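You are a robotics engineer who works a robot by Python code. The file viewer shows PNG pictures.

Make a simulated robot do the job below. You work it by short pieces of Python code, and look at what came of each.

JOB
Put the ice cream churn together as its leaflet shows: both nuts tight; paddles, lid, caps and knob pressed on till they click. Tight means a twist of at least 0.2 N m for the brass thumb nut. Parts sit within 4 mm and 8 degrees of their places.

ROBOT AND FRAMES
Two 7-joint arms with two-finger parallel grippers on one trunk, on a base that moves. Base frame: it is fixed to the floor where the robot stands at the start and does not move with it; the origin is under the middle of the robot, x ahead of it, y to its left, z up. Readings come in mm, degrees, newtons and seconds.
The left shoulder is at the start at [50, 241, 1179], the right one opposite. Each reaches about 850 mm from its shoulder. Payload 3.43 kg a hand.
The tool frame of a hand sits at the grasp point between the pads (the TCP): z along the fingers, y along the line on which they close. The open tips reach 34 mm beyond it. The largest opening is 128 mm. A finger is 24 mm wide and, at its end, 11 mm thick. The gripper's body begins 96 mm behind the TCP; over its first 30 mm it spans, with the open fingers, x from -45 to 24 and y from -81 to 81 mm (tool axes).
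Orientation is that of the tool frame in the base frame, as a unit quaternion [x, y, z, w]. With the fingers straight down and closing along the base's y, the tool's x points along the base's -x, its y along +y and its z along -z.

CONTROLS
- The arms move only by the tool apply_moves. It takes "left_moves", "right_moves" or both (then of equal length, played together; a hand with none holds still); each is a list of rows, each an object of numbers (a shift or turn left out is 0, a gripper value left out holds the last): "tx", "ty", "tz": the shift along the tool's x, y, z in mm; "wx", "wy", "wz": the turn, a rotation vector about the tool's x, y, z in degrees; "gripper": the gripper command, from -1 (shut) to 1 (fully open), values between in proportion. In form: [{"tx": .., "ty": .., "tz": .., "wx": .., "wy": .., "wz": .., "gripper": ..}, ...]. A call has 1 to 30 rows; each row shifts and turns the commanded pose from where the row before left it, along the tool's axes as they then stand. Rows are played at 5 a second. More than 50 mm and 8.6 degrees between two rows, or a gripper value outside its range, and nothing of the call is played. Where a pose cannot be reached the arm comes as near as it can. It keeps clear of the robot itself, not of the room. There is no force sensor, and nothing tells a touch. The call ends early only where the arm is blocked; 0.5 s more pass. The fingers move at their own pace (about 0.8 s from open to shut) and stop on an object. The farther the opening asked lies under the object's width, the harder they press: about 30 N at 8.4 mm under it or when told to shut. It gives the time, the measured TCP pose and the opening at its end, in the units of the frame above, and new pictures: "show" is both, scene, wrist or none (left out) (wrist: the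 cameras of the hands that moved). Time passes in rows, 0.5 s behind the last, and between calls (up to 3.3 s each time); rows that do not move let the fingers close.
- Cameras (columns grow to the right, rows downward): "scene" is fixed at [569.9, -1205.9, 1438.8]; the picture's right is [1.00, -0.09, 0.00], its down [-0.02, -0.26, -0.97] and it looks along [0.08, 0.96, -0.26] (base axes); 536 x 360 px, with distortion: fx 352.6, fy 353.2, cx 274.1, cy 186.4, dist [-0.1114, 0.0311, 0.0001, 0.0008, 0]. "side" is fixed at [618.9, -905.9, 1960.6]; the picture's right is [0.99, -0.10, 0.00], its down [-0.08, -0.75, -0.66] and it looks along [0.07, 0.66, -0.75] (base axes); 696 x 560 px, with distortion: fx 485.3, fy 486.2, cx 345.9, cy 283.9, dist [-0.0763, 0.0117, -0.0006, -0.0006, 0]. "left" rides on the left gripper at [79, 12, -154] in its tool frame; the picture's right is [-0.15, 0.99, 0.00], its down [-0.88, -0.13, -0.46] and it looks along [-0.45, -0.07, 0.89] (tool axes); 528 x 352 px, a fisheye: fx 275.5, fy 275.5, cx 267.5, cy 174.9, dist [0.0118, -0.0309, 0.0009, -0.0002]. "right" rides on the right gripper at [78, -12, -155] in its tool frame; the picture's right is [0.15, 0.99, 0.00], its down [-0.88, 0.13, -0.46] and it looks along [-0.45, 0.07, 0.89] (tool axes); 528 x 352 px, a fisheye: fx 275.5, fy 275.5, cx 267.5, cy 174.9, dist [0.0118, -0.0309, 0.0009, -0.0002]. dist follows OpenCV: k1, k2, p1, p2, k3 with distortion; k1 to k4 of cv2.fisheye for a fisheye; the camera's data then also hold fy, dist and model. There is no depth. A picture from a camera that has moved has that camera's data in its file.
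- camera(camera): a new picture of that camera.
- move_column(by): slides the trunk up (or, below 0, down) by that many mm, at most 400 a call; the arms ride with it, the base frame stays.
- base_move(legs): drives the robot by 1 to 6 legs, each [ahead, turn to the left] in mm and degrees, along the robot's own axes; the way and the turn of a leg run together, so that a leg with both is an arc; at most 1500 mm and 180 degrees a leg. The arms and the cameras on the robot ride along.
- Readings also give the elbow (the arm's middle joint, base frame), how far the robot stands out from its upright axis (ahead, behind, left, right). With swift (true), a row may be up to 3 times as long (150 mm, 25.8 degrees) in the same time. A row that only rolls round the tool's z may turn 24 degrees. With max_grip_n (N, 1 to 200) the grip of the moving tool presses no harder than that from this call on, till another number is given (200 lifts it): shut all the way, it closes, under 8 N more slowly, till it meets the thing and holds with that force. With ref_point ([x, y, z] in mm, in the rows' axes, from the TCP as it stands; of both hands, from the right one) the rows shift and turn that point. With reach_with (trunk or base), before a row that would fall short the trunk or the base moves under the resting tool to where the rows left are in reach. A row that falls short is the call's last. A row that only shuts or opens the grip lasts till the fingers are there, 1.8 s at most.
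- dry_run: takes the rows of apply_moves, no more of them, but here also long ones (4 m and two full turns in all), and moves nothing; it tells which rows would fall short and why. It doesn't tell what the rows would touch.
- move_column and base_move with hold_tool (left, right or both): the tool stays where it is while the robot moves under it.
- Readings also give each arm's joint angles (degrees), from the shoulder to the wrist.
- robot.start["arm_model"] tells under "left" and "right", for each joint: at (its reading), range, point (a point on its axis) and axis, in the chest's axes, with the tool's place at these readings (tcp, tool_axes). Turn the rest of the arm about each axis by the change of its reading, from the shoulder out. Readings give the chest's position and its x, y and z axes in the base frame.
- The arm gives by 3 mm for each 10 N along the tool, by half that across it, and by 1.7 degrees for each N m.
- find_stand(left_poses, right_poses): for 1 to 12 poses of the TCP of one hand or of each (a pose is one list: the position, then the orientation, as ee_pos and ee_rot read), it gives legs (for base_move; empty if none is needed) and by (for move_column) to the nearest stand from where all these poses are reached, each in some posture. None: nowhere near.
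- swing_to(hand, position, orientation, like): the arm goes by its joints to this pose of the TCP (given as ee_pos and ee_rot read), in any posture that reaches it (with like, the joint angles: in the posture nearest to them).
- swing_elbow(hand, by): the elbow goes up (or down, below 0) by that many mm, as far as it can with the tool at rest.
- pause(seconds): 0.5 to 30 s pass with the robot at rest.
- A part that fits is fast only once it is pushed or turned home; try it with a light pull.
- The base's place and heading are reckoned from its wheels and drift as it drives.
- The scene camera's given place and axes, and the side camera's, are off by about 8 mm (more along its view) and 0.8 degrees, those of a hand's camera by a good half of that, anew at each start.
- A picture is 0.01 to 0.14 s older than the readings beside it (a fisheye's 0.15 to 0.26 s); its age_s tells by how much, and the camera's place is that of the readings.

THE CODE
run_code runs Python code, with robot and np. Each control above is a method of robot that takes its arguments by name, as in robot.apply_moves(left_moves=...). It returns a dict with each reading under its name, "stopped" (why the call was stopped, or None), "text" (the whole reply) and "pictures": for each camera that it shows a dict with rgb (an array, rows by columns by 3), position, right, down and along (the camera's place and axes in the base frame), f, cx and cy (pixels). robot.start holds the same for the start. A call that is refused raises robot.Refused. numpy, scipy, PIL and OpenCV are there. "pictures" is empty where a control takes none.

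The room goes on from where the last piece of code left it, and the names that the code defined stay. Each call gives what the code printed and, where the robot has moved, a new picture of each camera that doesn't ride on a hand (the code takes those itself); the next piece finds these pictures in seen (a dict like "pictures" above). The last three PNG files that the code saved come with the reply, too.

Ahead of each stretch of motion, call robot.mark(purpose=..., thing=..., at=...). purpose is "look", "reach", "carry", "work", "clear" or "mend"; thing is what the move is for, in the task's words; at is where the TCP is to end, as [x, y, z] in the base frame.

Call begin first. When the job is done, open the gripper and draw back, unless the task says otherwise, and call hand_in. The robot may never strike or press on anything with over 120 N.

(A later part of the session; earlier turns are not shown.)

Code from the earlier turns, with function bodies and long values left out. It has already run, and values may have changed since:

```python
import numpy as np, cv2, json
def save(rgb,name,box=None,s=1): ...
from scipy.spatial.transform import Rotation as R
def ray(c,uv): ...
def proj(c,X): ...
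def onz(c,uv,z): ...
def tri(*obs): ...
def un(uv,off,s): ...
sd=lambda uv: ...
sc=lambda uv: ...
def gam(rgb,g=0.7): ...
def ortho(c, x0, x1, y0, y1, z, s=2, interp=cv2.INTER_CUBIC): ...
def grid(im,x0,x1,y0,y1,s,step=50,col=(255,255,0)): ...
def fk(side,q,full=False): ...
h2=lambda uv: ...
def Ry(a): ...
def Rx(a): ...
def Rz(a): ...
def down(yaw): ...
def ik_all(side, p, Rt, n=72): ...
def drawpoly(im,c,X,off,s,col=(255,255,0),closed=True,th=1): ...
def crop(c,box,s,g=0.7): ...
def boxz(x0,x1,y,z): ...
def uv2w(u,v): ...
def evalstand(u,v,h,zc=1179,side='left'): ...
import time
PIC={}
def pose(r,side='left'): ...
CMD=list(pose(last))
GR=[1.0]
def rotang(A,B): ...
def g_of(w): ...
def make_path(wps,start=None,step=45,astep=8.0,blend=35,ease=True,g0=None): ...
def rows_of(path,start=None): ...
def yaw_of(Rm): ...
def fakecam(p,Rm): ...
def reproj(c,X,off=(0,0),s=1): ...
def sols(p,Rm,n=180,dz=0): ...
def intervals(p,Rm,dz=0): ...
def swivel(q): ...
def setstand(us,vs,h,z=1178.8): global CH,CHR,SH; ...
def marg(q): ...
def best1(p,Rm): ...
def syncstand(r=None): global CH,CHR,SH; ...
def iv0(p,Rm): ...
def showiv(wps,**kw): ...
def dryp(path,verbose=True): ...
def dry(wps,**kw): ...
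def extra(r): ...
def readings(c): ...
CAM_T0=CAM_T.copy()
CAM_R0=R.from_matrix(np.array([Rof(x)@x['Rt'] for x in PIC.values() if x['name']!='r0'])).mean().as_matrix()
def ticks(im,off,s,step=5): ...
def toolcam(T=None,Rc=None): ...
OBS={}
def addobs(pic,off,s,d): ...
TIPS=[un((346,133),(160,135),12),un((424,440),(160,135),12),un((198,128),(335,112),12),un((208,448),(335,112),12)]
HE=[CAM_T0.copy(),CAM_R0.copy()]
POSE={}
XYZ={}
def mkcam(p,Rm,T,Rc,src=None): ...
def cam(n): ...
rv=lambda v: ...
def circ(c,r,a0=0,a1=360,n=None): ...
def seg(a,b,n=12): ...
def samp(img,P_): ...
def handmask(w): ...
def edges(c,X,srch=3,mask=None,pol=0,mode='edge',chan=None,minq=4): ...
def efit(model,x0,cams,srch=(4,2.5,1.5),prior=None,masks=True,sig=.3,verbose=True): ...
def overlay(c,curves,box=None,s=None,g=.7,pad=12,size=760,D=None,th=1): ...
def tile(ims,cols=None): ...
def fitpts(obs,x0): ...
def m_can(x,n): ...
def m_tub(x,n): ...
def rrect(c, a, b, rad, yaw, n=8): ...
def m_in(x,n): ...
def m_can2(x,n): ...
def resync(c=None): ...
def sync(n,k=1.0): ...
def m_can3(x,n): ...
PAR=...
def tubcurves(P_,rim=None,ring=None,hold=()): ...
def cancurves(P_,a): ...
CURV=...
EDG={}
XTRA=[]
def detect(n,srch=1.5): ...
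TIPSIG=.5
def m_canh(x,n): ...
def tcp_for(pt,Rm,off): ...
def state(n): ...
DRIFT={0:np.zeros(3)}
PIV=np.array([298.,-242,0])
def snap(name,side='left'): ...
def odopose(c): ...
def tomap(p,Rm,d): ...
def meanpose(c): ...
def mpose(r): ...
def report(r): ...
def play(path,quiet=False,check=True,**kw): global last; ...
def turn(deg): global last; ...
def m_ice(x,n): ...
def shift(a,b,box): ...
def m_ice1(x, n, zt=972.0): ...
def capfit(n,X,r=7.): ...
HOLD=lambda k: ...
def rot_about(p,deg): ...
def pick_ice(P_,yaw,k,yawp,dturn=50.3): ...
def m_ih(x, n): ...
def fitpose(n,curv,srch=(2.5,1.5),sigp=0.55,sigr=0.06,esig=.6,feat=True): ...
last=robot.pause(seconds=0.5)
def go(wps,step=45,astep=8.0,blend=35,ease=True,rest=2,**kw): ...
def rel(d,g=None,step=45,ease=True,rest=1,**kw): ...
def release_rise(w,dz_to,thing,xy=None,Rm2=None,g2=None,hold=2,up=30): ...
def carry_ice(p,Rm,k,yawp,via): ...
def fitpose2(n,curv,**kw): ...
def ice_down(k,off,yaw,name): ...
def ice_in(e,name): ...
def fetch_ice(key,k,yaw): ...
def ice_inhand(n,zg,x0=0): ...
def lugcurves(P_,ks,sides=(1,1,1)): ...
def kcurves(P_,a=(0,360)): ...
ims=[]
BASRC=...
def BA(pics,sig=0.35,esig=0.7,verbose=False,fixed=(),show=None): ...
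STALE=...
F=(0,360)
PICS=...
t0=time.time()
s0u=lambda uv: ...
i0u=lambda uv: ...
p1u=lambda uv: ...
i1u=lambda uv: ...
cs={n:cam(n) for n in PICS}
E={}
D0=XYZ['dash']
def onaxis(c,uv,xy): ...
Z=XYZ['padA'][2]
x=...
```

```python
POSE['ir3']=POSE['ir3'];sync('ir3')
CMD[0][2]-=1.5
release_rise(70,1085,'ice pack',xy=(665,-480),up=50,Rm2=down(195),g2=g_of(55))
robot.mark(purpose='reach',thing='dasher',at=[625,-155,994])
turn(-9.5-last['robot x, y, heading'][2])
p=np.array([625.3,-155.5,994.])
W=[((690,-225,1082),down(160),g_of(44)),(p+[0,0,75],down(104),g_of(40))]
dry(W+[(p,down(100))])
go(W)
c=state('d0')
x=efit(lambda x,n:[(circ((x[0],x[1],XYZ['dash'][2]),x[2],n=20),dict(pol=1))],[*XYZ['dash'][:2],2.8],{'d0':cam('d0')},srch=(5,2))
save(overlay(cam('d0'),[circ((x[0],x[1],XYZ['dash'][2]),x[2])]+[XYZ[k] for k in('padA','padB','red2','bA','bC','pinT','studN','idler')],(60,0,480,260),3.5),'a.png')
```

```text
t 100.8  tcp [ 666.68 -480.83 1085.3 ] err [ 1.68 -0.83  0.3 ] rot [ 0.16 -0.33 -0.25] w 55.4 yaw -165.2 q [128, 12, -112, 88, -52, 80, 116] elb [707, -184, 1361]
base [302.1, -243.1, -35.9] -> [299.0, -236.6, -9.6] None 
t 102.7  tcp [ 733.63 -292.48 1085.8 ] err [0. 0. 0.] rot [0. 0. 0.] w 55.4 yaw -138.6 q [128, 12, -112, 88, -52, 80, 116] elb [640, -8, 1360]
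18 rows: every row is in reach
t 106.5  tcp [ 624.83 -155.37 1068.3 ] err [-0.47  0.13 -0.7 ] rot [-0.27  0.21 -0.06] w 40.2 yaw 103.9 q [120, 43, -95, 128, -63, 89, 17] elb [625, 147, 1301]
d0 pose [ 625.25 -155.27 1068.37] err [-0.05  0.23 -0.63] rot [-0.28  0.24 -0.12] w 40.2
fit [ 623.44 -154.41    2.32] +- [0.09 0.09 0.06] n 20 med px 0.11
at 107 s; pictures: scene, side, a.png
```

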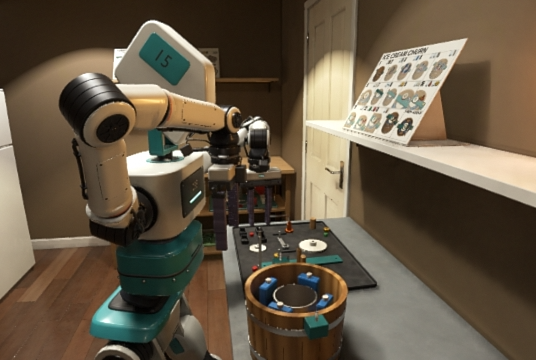

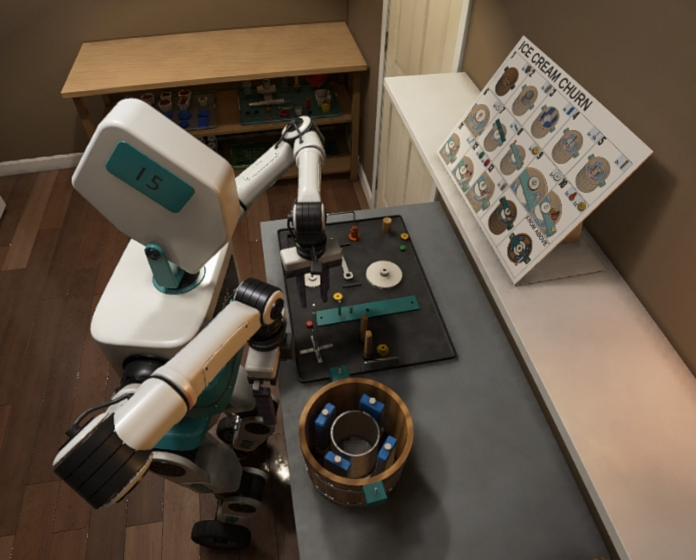

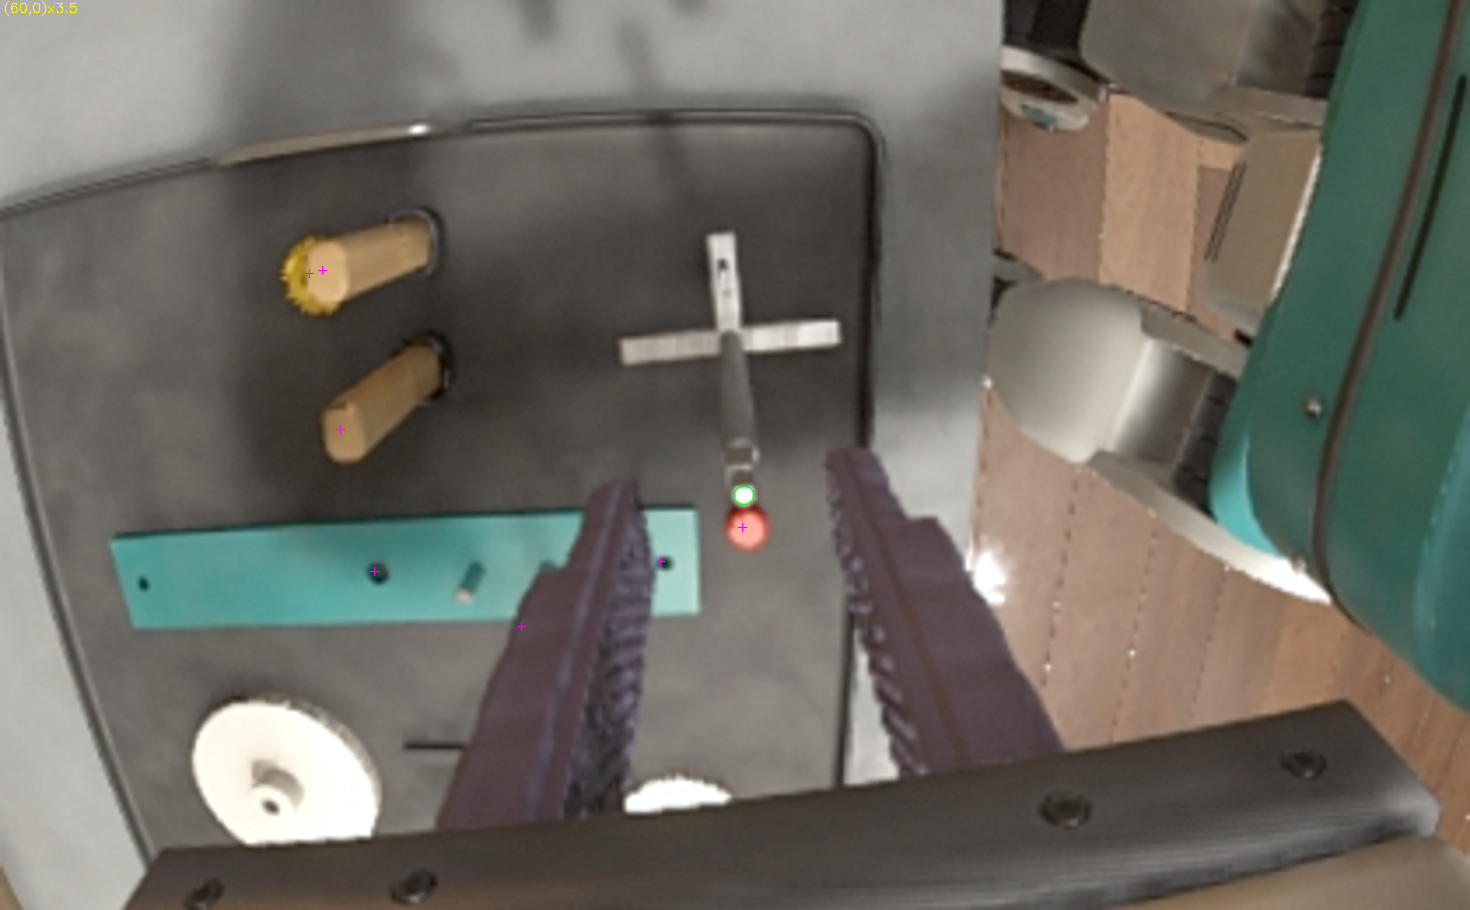

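```python
sync('d0');p=np.array([x[0],x[1],994.]);Rm=down(100.3)
go([(p+[0,0,40],Rm,g_of(30)),(p,Rm,g_of(30))],blend=15,step=35,rest=0)
play([(p,Rm,g_of(1))]*3)
c=state('d1');assert 7<c['w']<13
dt=last['robot x, y, heading'][2]+35.5
hp=np.array([PAR['kx'],PAR['ky'],1200.]);cp=rot_about(hp,dt)
robot.mark(purpose='carry',thing='dasher',at=[693,-474,1005])
W=[(p+[0,0,50],Rm),(p+[50,-35,165],down(108)),(cp,down(99+dt))]
print(cp);dry(W)
save(crop(c,(180,20,360,220),4,.7),'a.png')
```

```text
t 107.7  tcp [ 625.62 -152.36  993.6 ] err [ 2.19  2.05 -0.4 ] rot [ 0.34 -0.13  0.21] w 30.4 yaw 100.5 q [113, 43, -102, 133, -75, 82, 17] elb [643, 144, 1270]
t 109.1  tcp [ 624.82 -152.67  993.  ] err [ 1.39  1.75 -1.  ] rot [ 0.41 -0.04  0.21] w 8.9 yaw 100.5 q [113, 43, -102, 133, -75, 82, 17] elb [643, 144, 1270]
d1 pose [ 624.41 -153.61  992.76] err [ 0.98  0.8  -1.24] rot [ 0.3  -0.01  0.23] w 8.9
[ 755.22 -278.45 1200.  ]
9 rows: every row is in reach
at 109 s; pictures: scene, side, a.png
```

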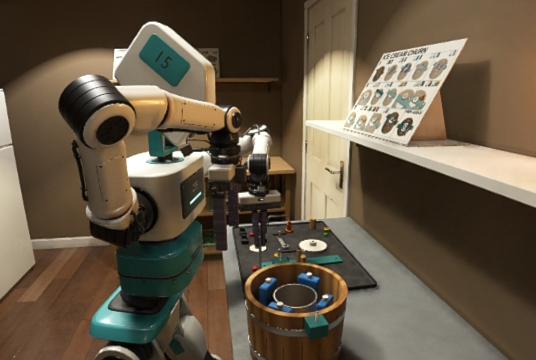

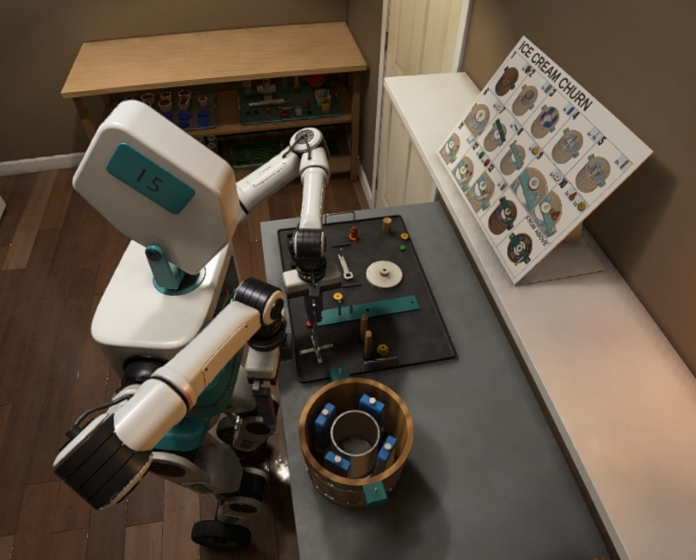

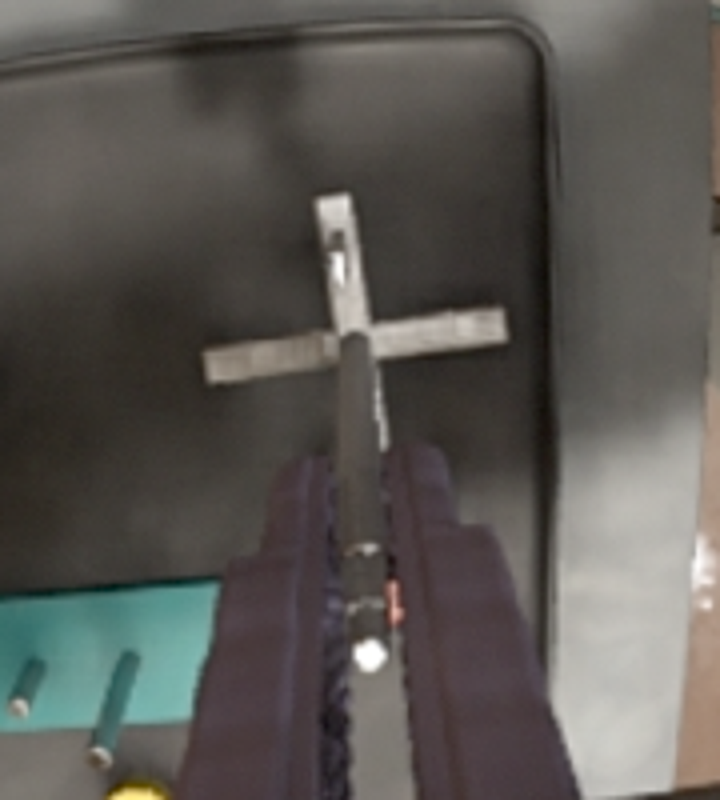

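```python
go(W,blend=25,rest=0)
turn(-dt)
c=state('d2')
cv_=tubcurves(PAR,F)+kcurves(PAR);fitpose('d2',cv_,sigp=3,srch=(6,3,1.5))
def crosscurves(c0,yaw,arms,hw=5.,L=46.,r0=12):
    o=[];c0=np.array(c0,float)
    for k in arms:
        Q=Rz(yaw+90*k);o+=[(seg(c0+Q@[r0,-hw,0],c0+Q@[L-2,-hw,0],10),{}),(seg(c0+Q@[L,-hw+1.5,0],c0+Q@[L,hw-1.5,0],4),{}),(seg(c0+Q@[L-2,hw,0],c0+Q@[r0,hw,0],10),{})]
    return o
tc=toolcam(*HE);tc['rgb']=c['rgb'];zc=992.8-825.5
xd=efit(lambda x,n:crosscurves((x[0],x[1],zc),x[2],(0,1,3),x[3],x[4]),[0,0,0,5,46],{'x':tc},srch=(3,2,1.5))
save(tile([overlay(tc,[X for X,o in crosscurves((xd[0],xd[1],zc),xd[2],(0,1,3),xd[3],xd[4])],D=efit.D['x'],size=650),overlay(cam('d2'),[X for X,o in cv_],(120,0,420,260),2.5)]),'a.png')
```

```text
t 111.4  tcp [ 756.32 -277.66 1200.  ] err [1.1  0.79 0.  ] rot [ 0.41 -0.21 -0.04] w 8.8 yaw 124.9 q [126, 12, -96, 71, -58, 103, 15] elb [643, -7, 1357]
base [299.0, -236.5, -9.6] -> [300.4, -244.5, -34.3] None 
t 113.2  tcp [ 700.07 -468.31 1199.7 ] err [0. 0. 0.] rot [0. 0. 0.] w 8.8 yaw 99.7 q [126, 12, -96, 71, -58, 103, 15] elb [710, -178, 1358]
d2 pose [ 699.49 -468.91 1199.85] err [-0.58 -0.61  0.15] rot [0.03 0.01 0.07] w 8.8
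d2 pose fix [-2.03 -2.83 -0.03  0.   -0.    0.  ] n 224 med px 0.13
fit [ 1.73 -0.37 -0.22  5.23 45.94] +- [0.07 0.15 0.14 0.07 0.16] n 71 med px 0.22
at 113 s; pictures: scene, side, a.png
```

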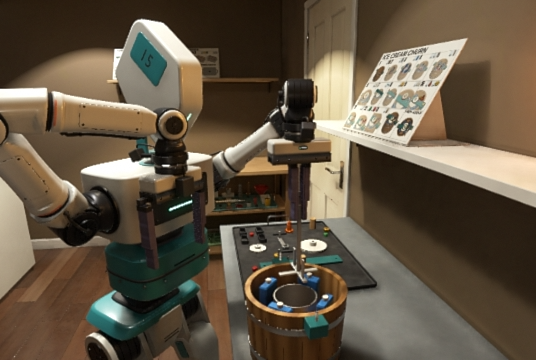

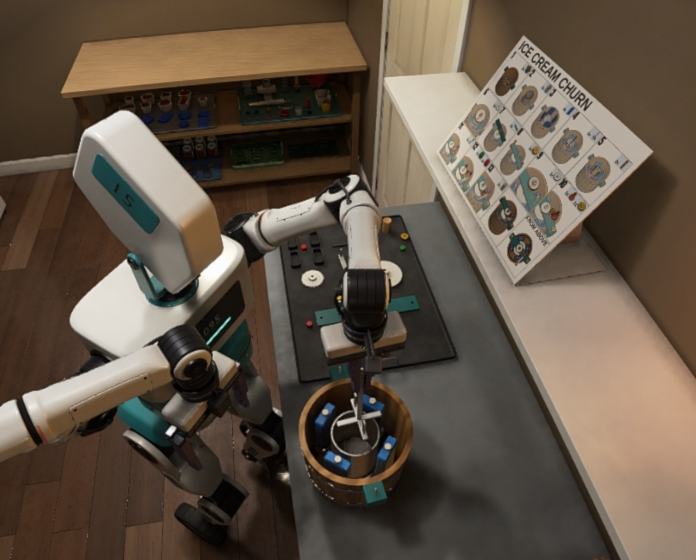

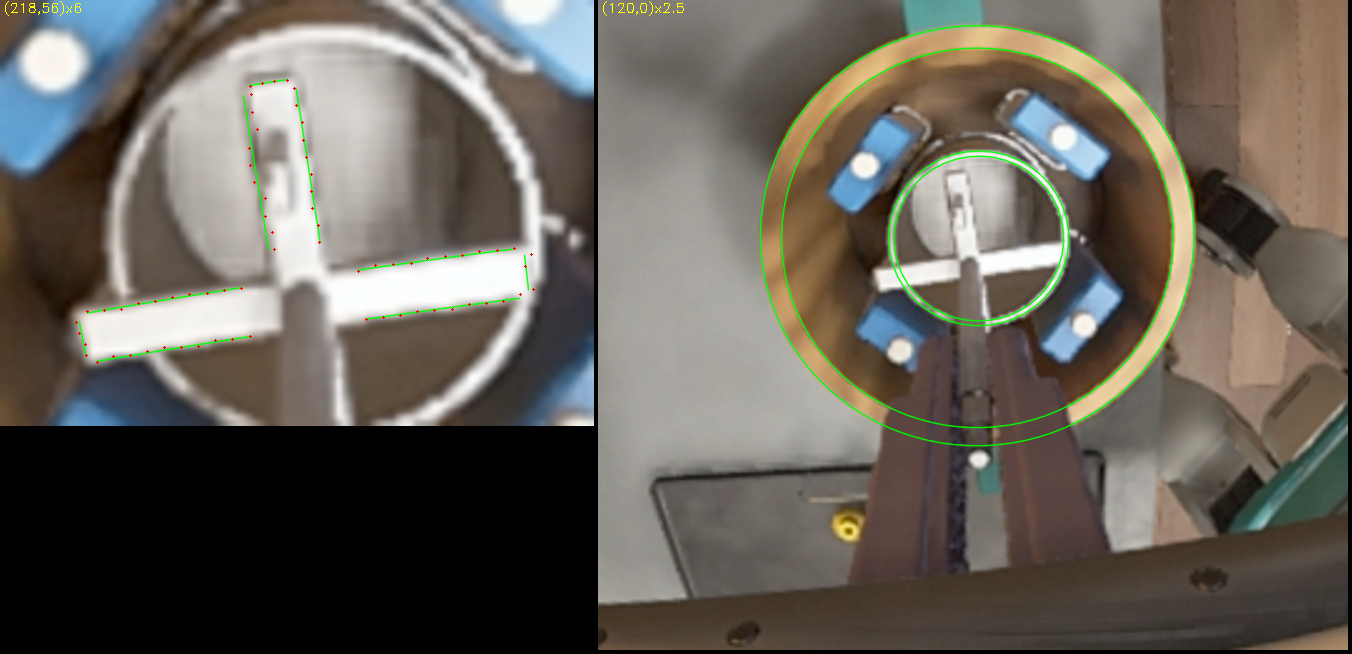

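```python
sync('d2',1.0);p_,_=meanpose(PIC['d2']);CMD[0]=(CMD[0]+p_)/2
off=np.array([xd[0],xd[1],992.8-822]);Rm=down(99);tgt=np.array([693.8,-474.8,980])
go([(tcp_for(tgt,Rm,off),Rm)],step=25)
c=state('d3');p,Rr=fitpose2('d3',cv_);e=p+Rr@off-tgt;print('off',e)
assert np.abs(e[:2]).max()<5
p0=CMD[0].copy();d=np.array([-e[0],-e[1],0])
go([(p0+d+[0,0,-3],Rm),(p0+d+[0,0,-18],Rm)],step=8,blend=0,rest=0,ease=False,quiet=True) if False else None
path=make_path([(p0+d+[0,0,-3],Rm),(p0+d+[0,0,-18],Rm)],step=9,blend=0,ease=False)
path+=make_path([(p0+d+[0,0,-(980+e[2]-843)],Rm)],start=path[-1][:2],step=35)
play(path+[path[-1]]*2)
c=state('d4');p,Rr=fitpose2('d4',cv_);print('cross',p+Rr@off)
save(tile([overlay(cam(n),[X for X,o in kcurves(PAR)],(170,20,370,220),3.5) for n in('d3','d4')]),'a.png')
```

```text
t 114.6  tcp [ 693.28 -471.51 1149.3 ] err [ 0.11  1.64 -1.5 ] rot [0.16 0.01 0.13] w 8.8 yaw 99.1 q [122, 14, -97, 78, -60, 97, 18] elb [723, -176, 1340]
d3 pose [ 693.47 -472.12 1149.5 ] err [ 0.31  1.03 -1.3 ] rot [ 0.21 -0.    0.12] w 8.8
d3 pose fix [-1.57 -2.05  0.35  0.   -0.    0.  ] n 221 med px 0.11
off [-1.26 -0.38 -0.96]
t 116.7  tcp [ 694.48 -470.81 1014.  ] err [ 0.05  1.96 -0.76] rot [0.16 0.01 0.13] w 8.8 yaw 99.1 q [111, 16, -104, 90, -69, 82, 23] elb [751, -174, 1286]
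d4 pose [ 694.89 -471.19 1014.13] err [ 0.47  1.58 -0.63] rot [0.15 0.02 0.15] w 8.8
d4 pose fix [-0.47 -2.54 -0.21  0.01 -0.01  0.  ] n 168 med px 0.11
cross [ 695.04 -474.9   843.12]
at 117 s; pictures: scene, side, a.png
```

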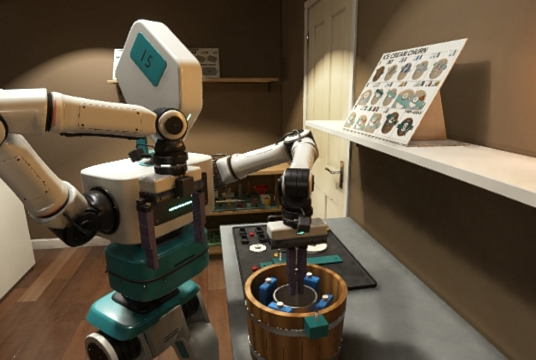

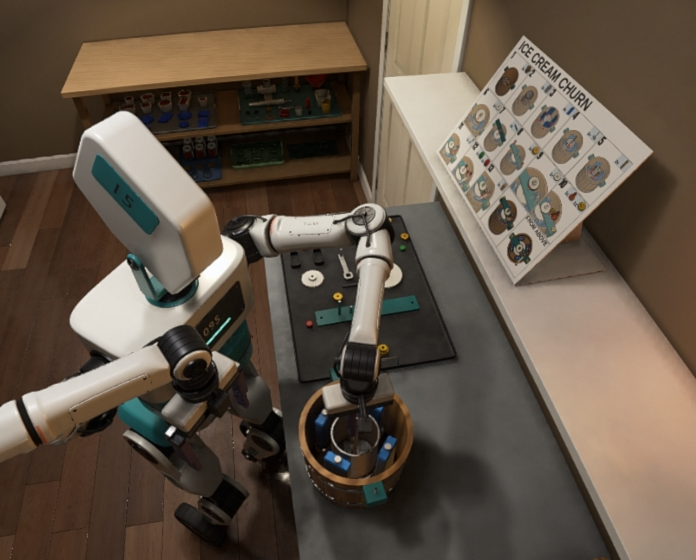

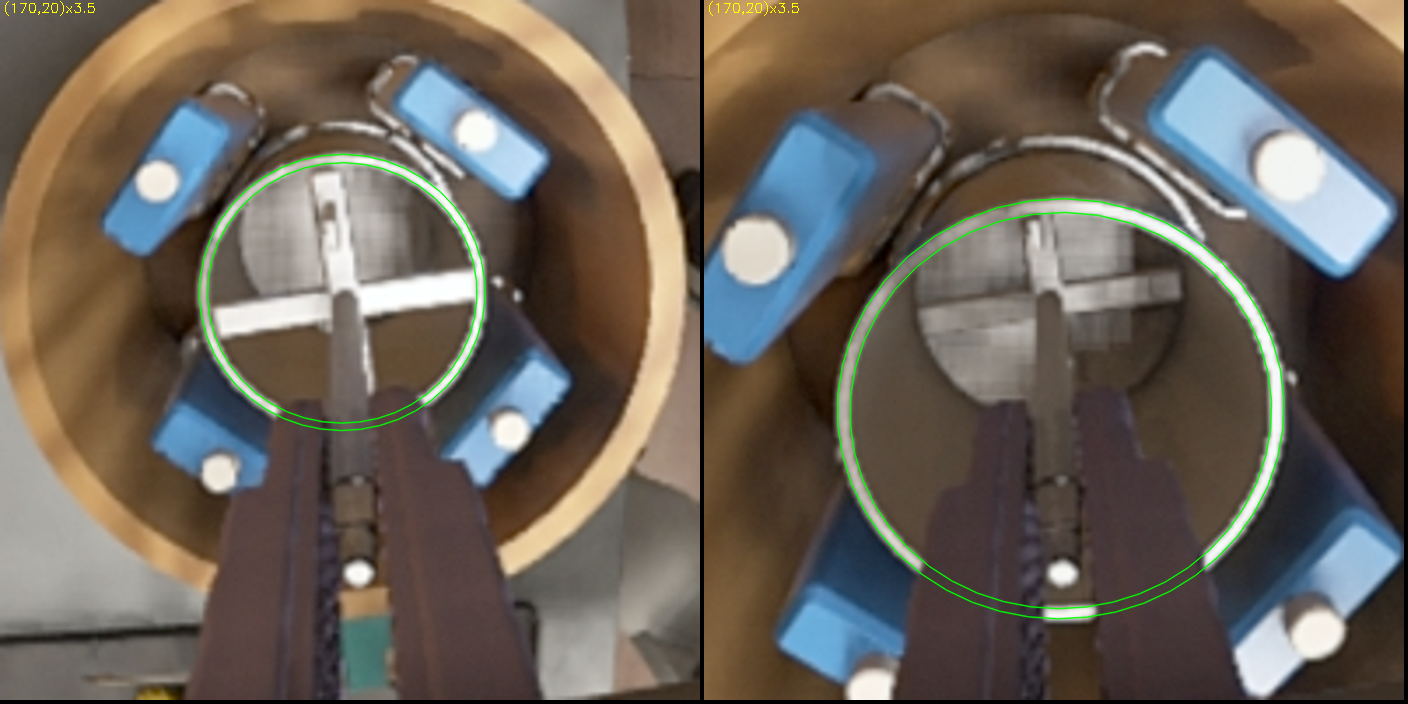

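```python
p0=CMD[0].copy()
go([(p0+[-1.2,0.1,-4],Rm),(p0+[-1.2,0.1,-11],Rm)],step=5,blend=0,rest=1)
c=state('d5');p,Rr=fitpose2('d5',cv_);print('cross',p+Rr@off)
```

```text
t 117.8  tcp [ 693.78 -468.91 1005.9 ] err [0.55 3.76 2.14] rot [ 0.17 -0.15  0.13] w 8.8 yaw 99.1 q [111, 16, -105, 90, -70, 82, 24] elb [749, -174, 1281]
d5 pose [ 693.78 -470.18 1005.83] err [0.56 2.49 2.07] rot [ 0.19 -0.1   0.1 ] w 8.8
d5 pose fix [-0.15 -2.73 -0.2   0.    0.01  0.  ] n 159 med px 0.10
cross [ 694.52 -473.97  834.83]
at 118 s; pictures: scene, side
```

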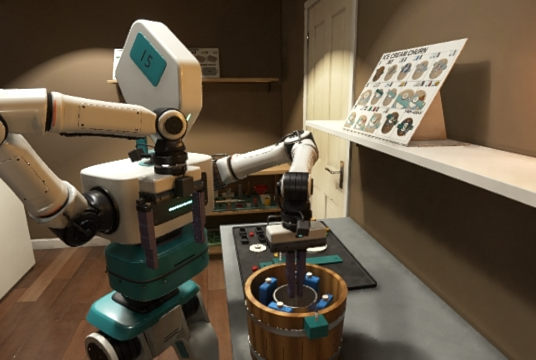

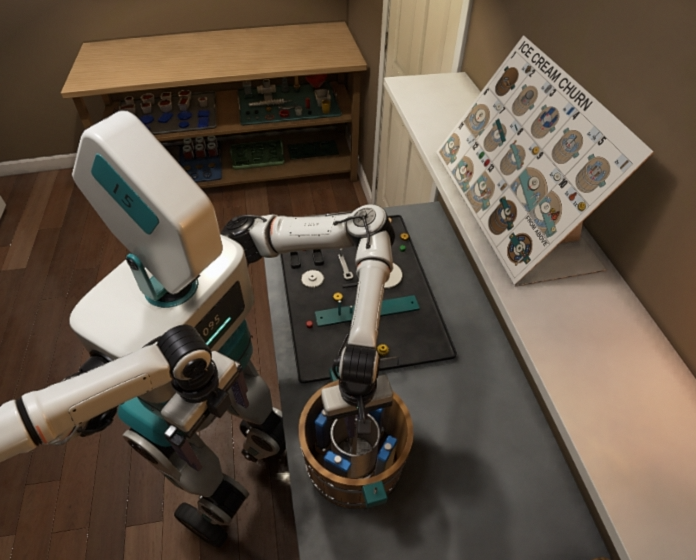

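```python
release_rise(32,1078,'dasher',xy=(700,-412),up=45)
play([(CMD[0],CMD[1],GR[0])]*2,quiet=True,check=False) if False else None
last=robot.pause(seconds=0.5)
c=state('d6');fitpose2('d6',cv_);c=cam('d6')
DZ=834.8-822
xd=efit(lambda x,n:crosscurves((x[0],x[1],825.5+DZ),x[2],(0,1,2,3),5.1,46),[694.5,-474,99],{'d6':c},srch=(3,2,1.5))
posts=[np.r_[xd[:2],870+DZ]+Rz(xd[2])@[s*32,0,0] for s in(1,-1)]
save(overlay(c,[X for X,o in crosscurves((xd[0],xd[1],825.5+DZ),xd[2],(0,1,2,3),5.1,46)]+posts+[np.r_[xd[:2],1018.4+DZ]],(190,0,330,130),8,g=.8),'a.png')
```

```text
t 119.9  tcp [ 700.83 -407.9  1077.4 ] err [ 0.83  4.1  -0.6 ] rot [ 0.01 -0.16  0.13] w 32.1 yaw 99.1 q [119, 27, -102, 99, -64, 88, 23] elb [754, -113, 1314]
d6 pose [ 700.95 -408.78 1076.68] err [ 0.95  3.22 -1.32] rot [ 0.25 -0.05  0.12] w 32.1
d6 pose fix [-0.15 -2.4  -0.31  0.01 -0.01  0.  ] n 190 med px 0.10
fit [ 694.81 -473.34   99.36] +- [0.15 0.13 0.19] n 85 med px 0.47
at 120 s; pictures: scene, side, a.png
```

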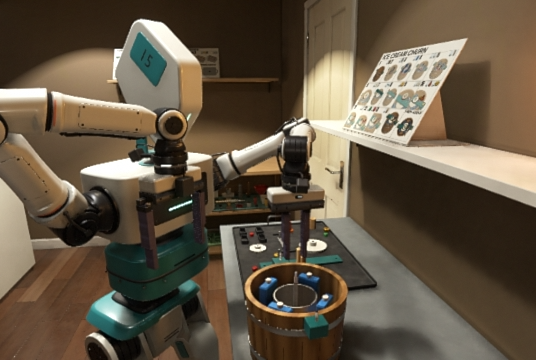

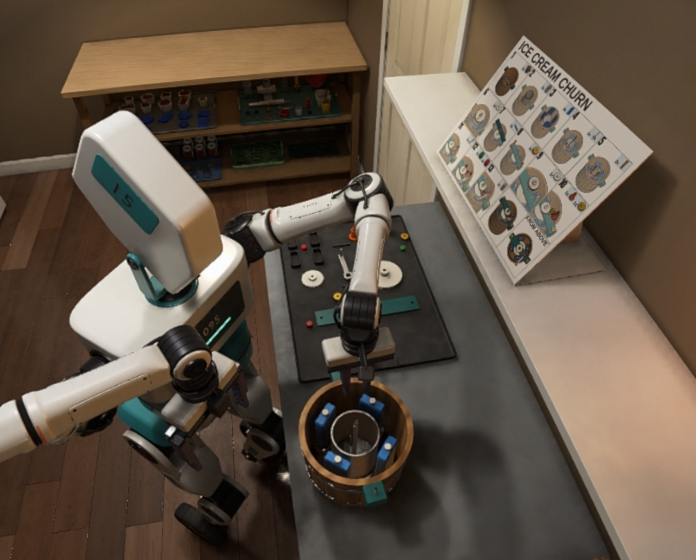

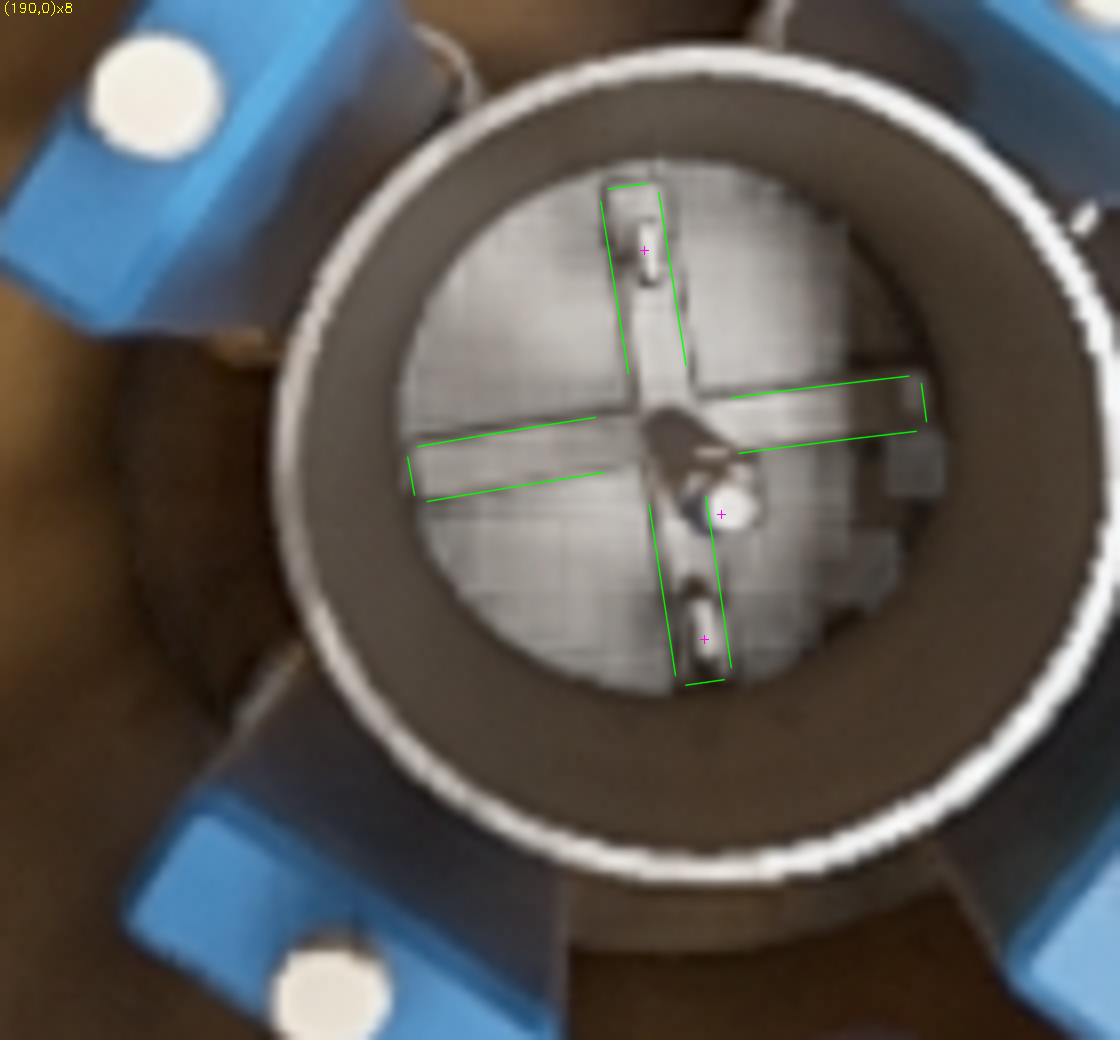

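```python
for n in('d3','d4','d5','d6'):
    CURV[n]=lambda P_:tubcurves(P_,F)+kcurves(P_);detect(n,1.5)
PICS2=['t3','c4','i1c','iq2b','ir2','iq0','ir0','iq1','iq3','ir3','ig3','i0','s0','t2','c2','d3','d4','d5','d6']
BA(PICS2,verbose=1)
c=cam('d6');u=lambda uv:un(uv,(190,0),8)
POST=[onz(c,u((705,632)),870+DZ),onz(c,u((648,252)),870+DZ)];print(POST,np.linalg.norm(POST[0]-POST[1]),(POST[0]+POST[1])/2,np.degrees(np.arctan2(*(POST[0]-POST[1])[1::-1])),'top',onz(c,u((732,508)),1018.4+DZ))
tc=toolcam(*HE);tc['rgb']=PIC['d4']['rgb']
def onx(c,uv,x):
    d=np.atleast_2d(ray(c,uv));p=c['position'];return p+d*((x-p[0])/d[:,0])[:,None]
print(onx(tc,un(np.array([(1105,393),(1133,410),(1143,457),(1170,461),(1195,510),(1205,600),(1237,695),(990,402),(975,440),(973,487),(945,492),(925,560),(895,690)])-[704,0],(170,20),3.5),11.5).round(1))
```

```text
T [  77.16    7.46 -164.05] +- [0.36 0.29 0.65] rot [-0.49 -0.15  0.12] +- [0.04 0.06 0.08] w 11.3 cost 371 dof 2701 drift {6: [1.26, -0.71, -0.41], 7: [3.17, -0.7, -0.24], 8: [1.16, -1.73, 0.0], 10: [1.36, -3.08, -0.17]}
tx=694.22(0.5) ty=-475.16(0.5) tz=995.40(0.8) ro=120.24(0.2) ri=108.03(0.2) tyaw=-81.10(0.1) ringz=840.90(1.1) ringr=56.13(0.2) hz=858.63(1.0) hr=75.97(0.2) ha=31.13(0.1) hb=13.97(0.1) cx=923.95(1.0) cy=-134.43(0.7) cz=964.33(1.4) cri=48.94(0.1) cro=51.97(0.1) lz=994.55(0.9) lw=19.97(0.2) le=154.98(0.4) kx=693.46(0.5) ky=-474.54(0.5) kz=969.94(0.8)
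t3[-1.1, -0.4, 0.1] c4[0.3, 0.2, 0.6] i1c[0.1, 0.1, 0.2] iq2b[-0.3, 0.2, -0.8] ir2[0.3, -0.1, -0.7] iq0[-0.4, 0.5, 0.6] ir0[0.4, -0.5, 0.3] iq1[-0.0, -0.0, -0.1] iq3[-0.3, -0.1, -0.4] ir3[0.2, 0.2, 0.7] ig3[0.1, 0.0, -0.4] i0[-0.4, 0.5, -0.1] s0[-1.0, 0.9, 0.9] t2[-0.3, -0.2, -0.1] c2[-0.5, -1.0, 0.0] d3[-1.0, 0.2, 0.3] d4[0.0, -0.0, -0.1] d5[0.3, -0.2, -0.1] d6[0.3, -0.0, -0.1]
[array([ 689.58, -442.84,  882.8 ]), array([ 699.28, -504.59,  882.8 ])] 62.505898778265404 [ 694.43 -473.71  882.8 ] 98.92299703139504 top [ 693.88 -474.14 1031.2 ]
[[ 11.5  11.8  30.5]
 [ 11.5  16.6  17.6]
 [ 11.5  16.1  -7.2]
 [ 11.5  20.5 -10.6]
 [ 11.5  21.9 -30.9]
 [ 11.5  19.3 -57.4]
 [ 11.5  19.8 -78.4]
 [ 11.5 -13.2  35.6]
 [ 11.5 -15.1  13.3]
 [ 11.5 -14.1 -10. ]
 [ 11.5 -19.  -10.4]
 [ 11.5 -20.  -35.3]
 [ 11.5 -20.3 -68.9]]
at 120 s; pictures: none, as the robot has not moved
```

```python
POST=[np.array([689.5,-442.9,882.8]),np.array([699.2,-504.7,882.8])]
sync('d6')
Rm=down(94);p=XYZ['padB']+Rm[:,0]*4.5;p[2]=945
robot.mark(purpose='reach',thing='paddle',at=p.tolist())
W=[((735,-290,1060),down(96)),(p+[0,0,60],Rm),(p+[0,0,27],Rm)]
go(W,blend=25)
c=state('p0')
def padfit(n,X,c=None):
    c=c or cam(n)
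    x=efit(lambda x,n_:[(rrect((x[0],x[1],X[2]),10.3,7.5,6.2,x[2],n=4),dict(chan=(1,0,-.3)))],[X[0],X[1],94],{'x':c},srch=(4,2,1.5),prior=[5,5,3])
    return x,overlay(c,[rrect((x[0],x[1],X[2]),10.3,7.5,6.2,x[2])],size=500,pad=30,D=efit.D['x'])
x,im=padfit('p0',XYZ['padB']);print(XYZ['padB']);save(im,'a.png')
```

```text
t 122.5  tcp [ 760.91 -196.88  972.7 ] err [-1.27 -0.68  0.7 ] rot [ 0.   0.  -0.2] w 32.1 yaw 93.8 q [115, 72, -112, 126, -82, 87, 2] elb [728, 104, 1218]
p0 pose [ 761.24 -197.71  973.13] err [-0.94 -1.51  1.13] rot [ 0.02  0.1  -0.15] w 32.1
fit [ 761.8  -193.06   94.37] +- [0.1  0.08 1.64] n 29 med px 0.11
[ 761.87 -191.71  930.51]
at 123 s; pictures: scene, side, a.png
```

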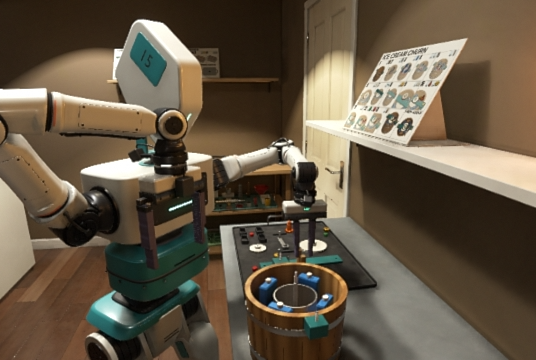

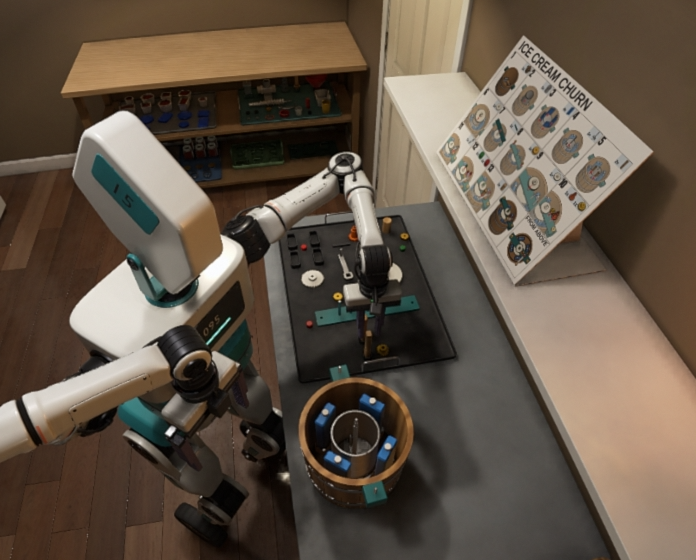

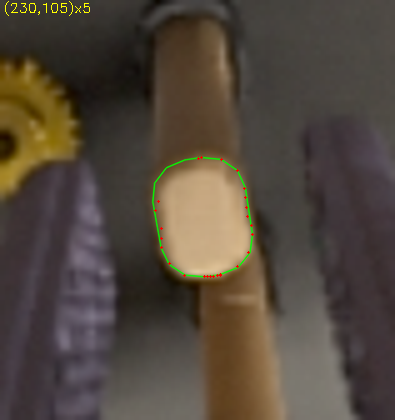

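```python
def pick_paddle(n,x,sgn,name):
    p,Rr=meanpose(PIC[n]);t=np.r_[x[:2],945.5]+down(94)[:,0]*4.5*sgn;d=t-p;p0=CMD[0].copy();Rm=CMD[1].copy()
    path=make_path([(p0+d,Rm,g_of(27))],step=14)
    play(path+[(p0+d,Rm,g_of(5))]*4)
    c=state(name);assert 12<c['w']<17
    p,Rr=meanpose(c);xx,im=padfit(name,np.r_[x[:2],930.3])
    top=Rr.T@(np.r_[xx[:2],930.3]-p);foot=Rr.T@(np.r_[xx[:2],822.3]-p);print('top',top,'foot',foot)
    return top,foot,im
top,foot,im=pick_paddle('p0',x,1,'p1')
robot.mark(purpose='carry',thing='paddle',at=[690,-447,962])
Rm=down(99);t=tcp_for(np.r_[POST[0][:2],1003],Rm,foot);p0=CMD[0].copy()
go([(p0+[0,0,45],CMD[1]),(p0+[-12,-45,165],down(96)),(t+[8,45,22],Rm),(t,Rm)],blend=25)
c=state('p2');p,Rr=fitpose2('p2',cv_)
tc=toolcam(*HE);tc['rgb']=c['rgb']
save(tile([im,overlay(tc,[rrect(top,10.3,7.5,6.2,0),rrect(foot,10.3,7.5,6.2,0)],(215,50,315,190),7,g=.8)]),'a.png')
```

```text
t 124.9  tcp [ 762.61 -197.18  946.1 ] err [-0.44 -1.14  1.73] rot [-0.01  0.16 -0.2 ] w 13.7 yaw 93.8 q [111, 72, -113, 126, -86, 84, 2] elb [731, 107, 1215]
p1 pose [ 763.51 -197.86  945.87] err [ 0.46 -1.82  1.5 ] rot [-0.    0.24 -0.2 ] w 13.7
fit [ 761.53 -192.63   92.91] +- [0.1  0.09 1.93] n 26 med px 0.17
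top [-5.34  1.57 15.58] foot [ -5.32   1.12 123.58]
t 127.6  tcp [ 688.55 -448.16 1127.3 ] err [-2.88 -0.18  0.72] rot [-0.16 -0.01 -0.25] w 13.7 yaw 98.7 q [123, 19, -100, 88, -59, 93, 20] elb [732, -148, 1337]
p2 pose [ 688.4  -448.36 1127.08] err [-3.04 -0.38  0.51] rot [-0.19 -0.02 -0.31] w 13.7
p2 pose fix [ 0.13 -0.01  0.28  0.01 -0.01  0.  ] n 208 med px 0.11
at 128 s; pictures: scene, side, a.png
```

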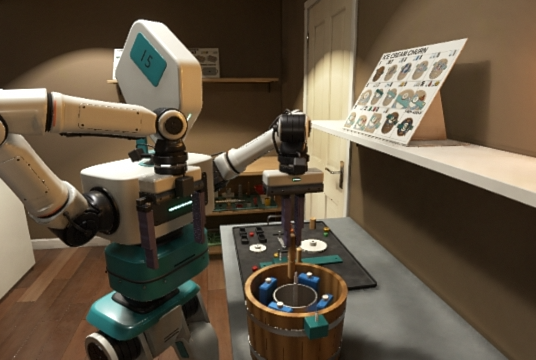

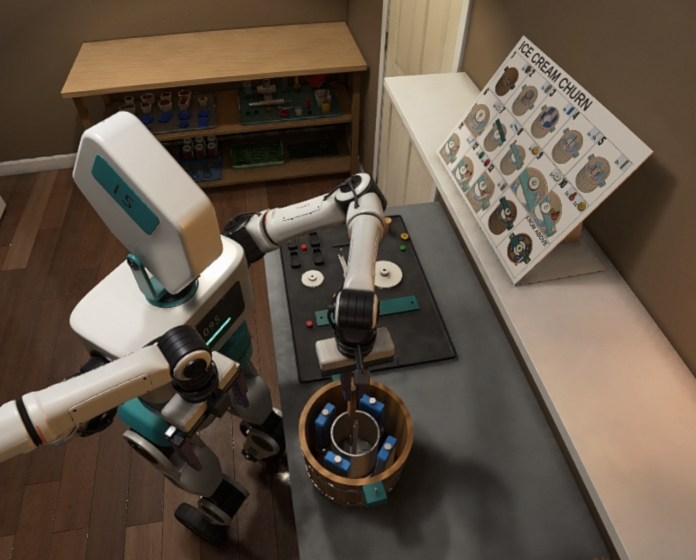

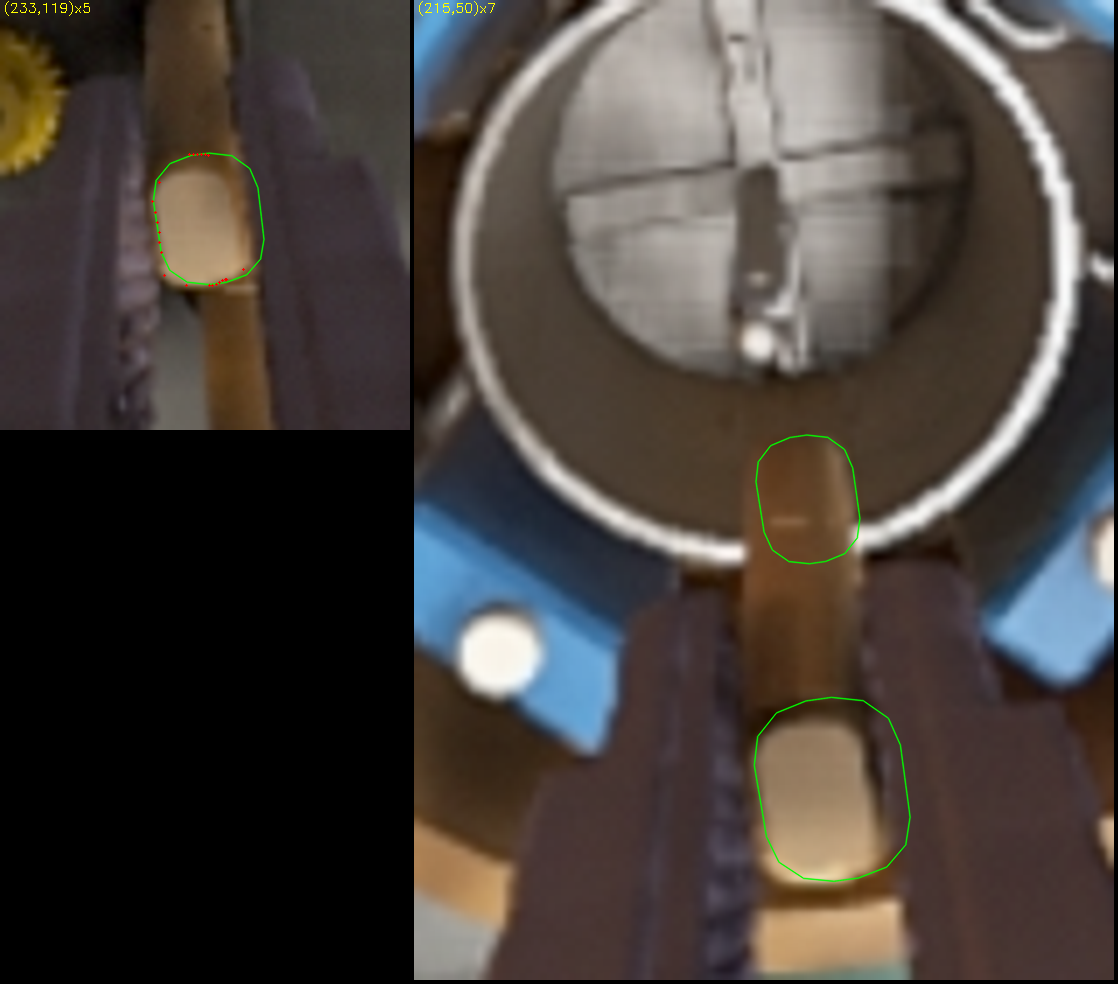

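```python
def pad_inhand(n,top,foot):
    tc=toolcam(*HE);tc['rgb']=PIC[n]['rgb']
    f=lambda x,n_:[(rrect((x[0],x[1],top[2]),x[2],x[3],4.8,0,n=4),dict(chan=(.3,.4,.5),pol=-1))]
    x=efit(f,[top[0]-.7,0,9.3,6.1],{'x':tc},srch=(2.5,1.5,1.2),prior=[3,3,.7,.7]);D=efit.D['x']
    g=lambda y,n_:[(seg((y[0]+3,y[1]+s*y[2],foot[2]-4),(y[0]+3,y[1]+s*y[2],foot[2]-40),10),dict(chan=(1,0,-1.2),minq=2)) for s in(-1,1)]+[(seg((y[0]+10.5,y[1]-2.5,foot[2]-.7),(y[0]+10.5,y[1]+2.5,foot[2]-.7),5),dict(chan=(1,0,-1.2),minq=1))]
    y=efit(g,[x[0],0,7.2],{'x':tc},srch=(2.5,1.5),prior=[3,3,1])
    im=overlay(tc,[f(x,0)[0][0]]+[X for X,o in g(y,0)],size=700,g=.6,D=D+efit.D['x'])
    return x,y,im
x,y,im=pad_inhand('p2',top,foot)
for n in('t3','p0'):
    X=XYZ['padB'];efit(lambda x,n_:[(rrect((x[0],x[1],X[2]),x[2],x[3],4.8,94,n=4),dict(chan=(.3,.4,.5),pol=1))],[X[0],X[1]-(n=='p0'),9.3,6.1],{n:cam(n)},srch=(2.5,1.5,1.2),prior=[3,3,.7,.7])
save(im,'a.png')
```

```text
fit [-6.64 -0.34  9.18  5.59] +- [0.06 0.08 0.07 0.08] n 36 med px 0.12
fit [-5.53 -0.22  7.54] +- [0.22 0.09 0.09] n 27 med px 0.19
fit [ 761.56 -191.48    9.92    7.16] +- [0.09 0.08 0.09 0.09] n 36 med px 0.12
fit [ 761.24 -192.08    9.19    6.82] +- [0.11 0.09 0.09 0.11] n 35 med px 0.18
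at 128 s; pictures: a.png
```

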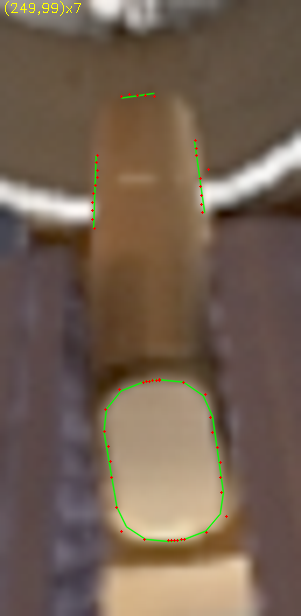

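```python
off=np.array([-6.55,-0.25,123.6]);Rm=down(99)
sync('p2',0.6)
tgt=np.r_[POST[0][:2],891];t=tcp_for(tgt,Rm,off)
go([(t+[0,0,90],Rm),(t,Rm)],step=35,blend=15)
c=state('p3');p,Rr=fitpose2('p3',cv_);e=p+Rr@off-tgt;print('off',e,'tilt',Rr[:,2].round(4).tolist(),'yaw',yaw_of(Rr))
save(overlay(cam('p3'),[X for X,o in kcurves(PAR)]+[rrect(p+Rr@off,11.5,7.5,6,99),POST[0],POST[1],np.r_[694.3,-473.8,1031.2]],(190,10,350,200),5,g=.7),'a.png')
```

```text
t 129.1  tcp [ 690.24 -451.67 1014.  ] err [-0.04 -2.26 -0.6 ] rot [-0.16 -0.01  0.32] w 13.7 yaw 99.3 q [113, 20, -106, 96, -69, 81, 25] elb [754, -156, 1293]
p3 pose [ 690.3  -451.67 1015.1 ] err [ 0.02 -2.26  0.5 ] rot [-0.14  0.05  0.3 ] w 13.7
p3 pose fix [-0.22  0.45 -0.43 -0.01 -0.01  0.  ] n 168 med px 0.11
off [-0.32 -2.15  0.06] tilt [-0.0007, -0.0026, -1.0] yaw 99.3047342897942
at 129 s; pictures: scene, side, a.png
```

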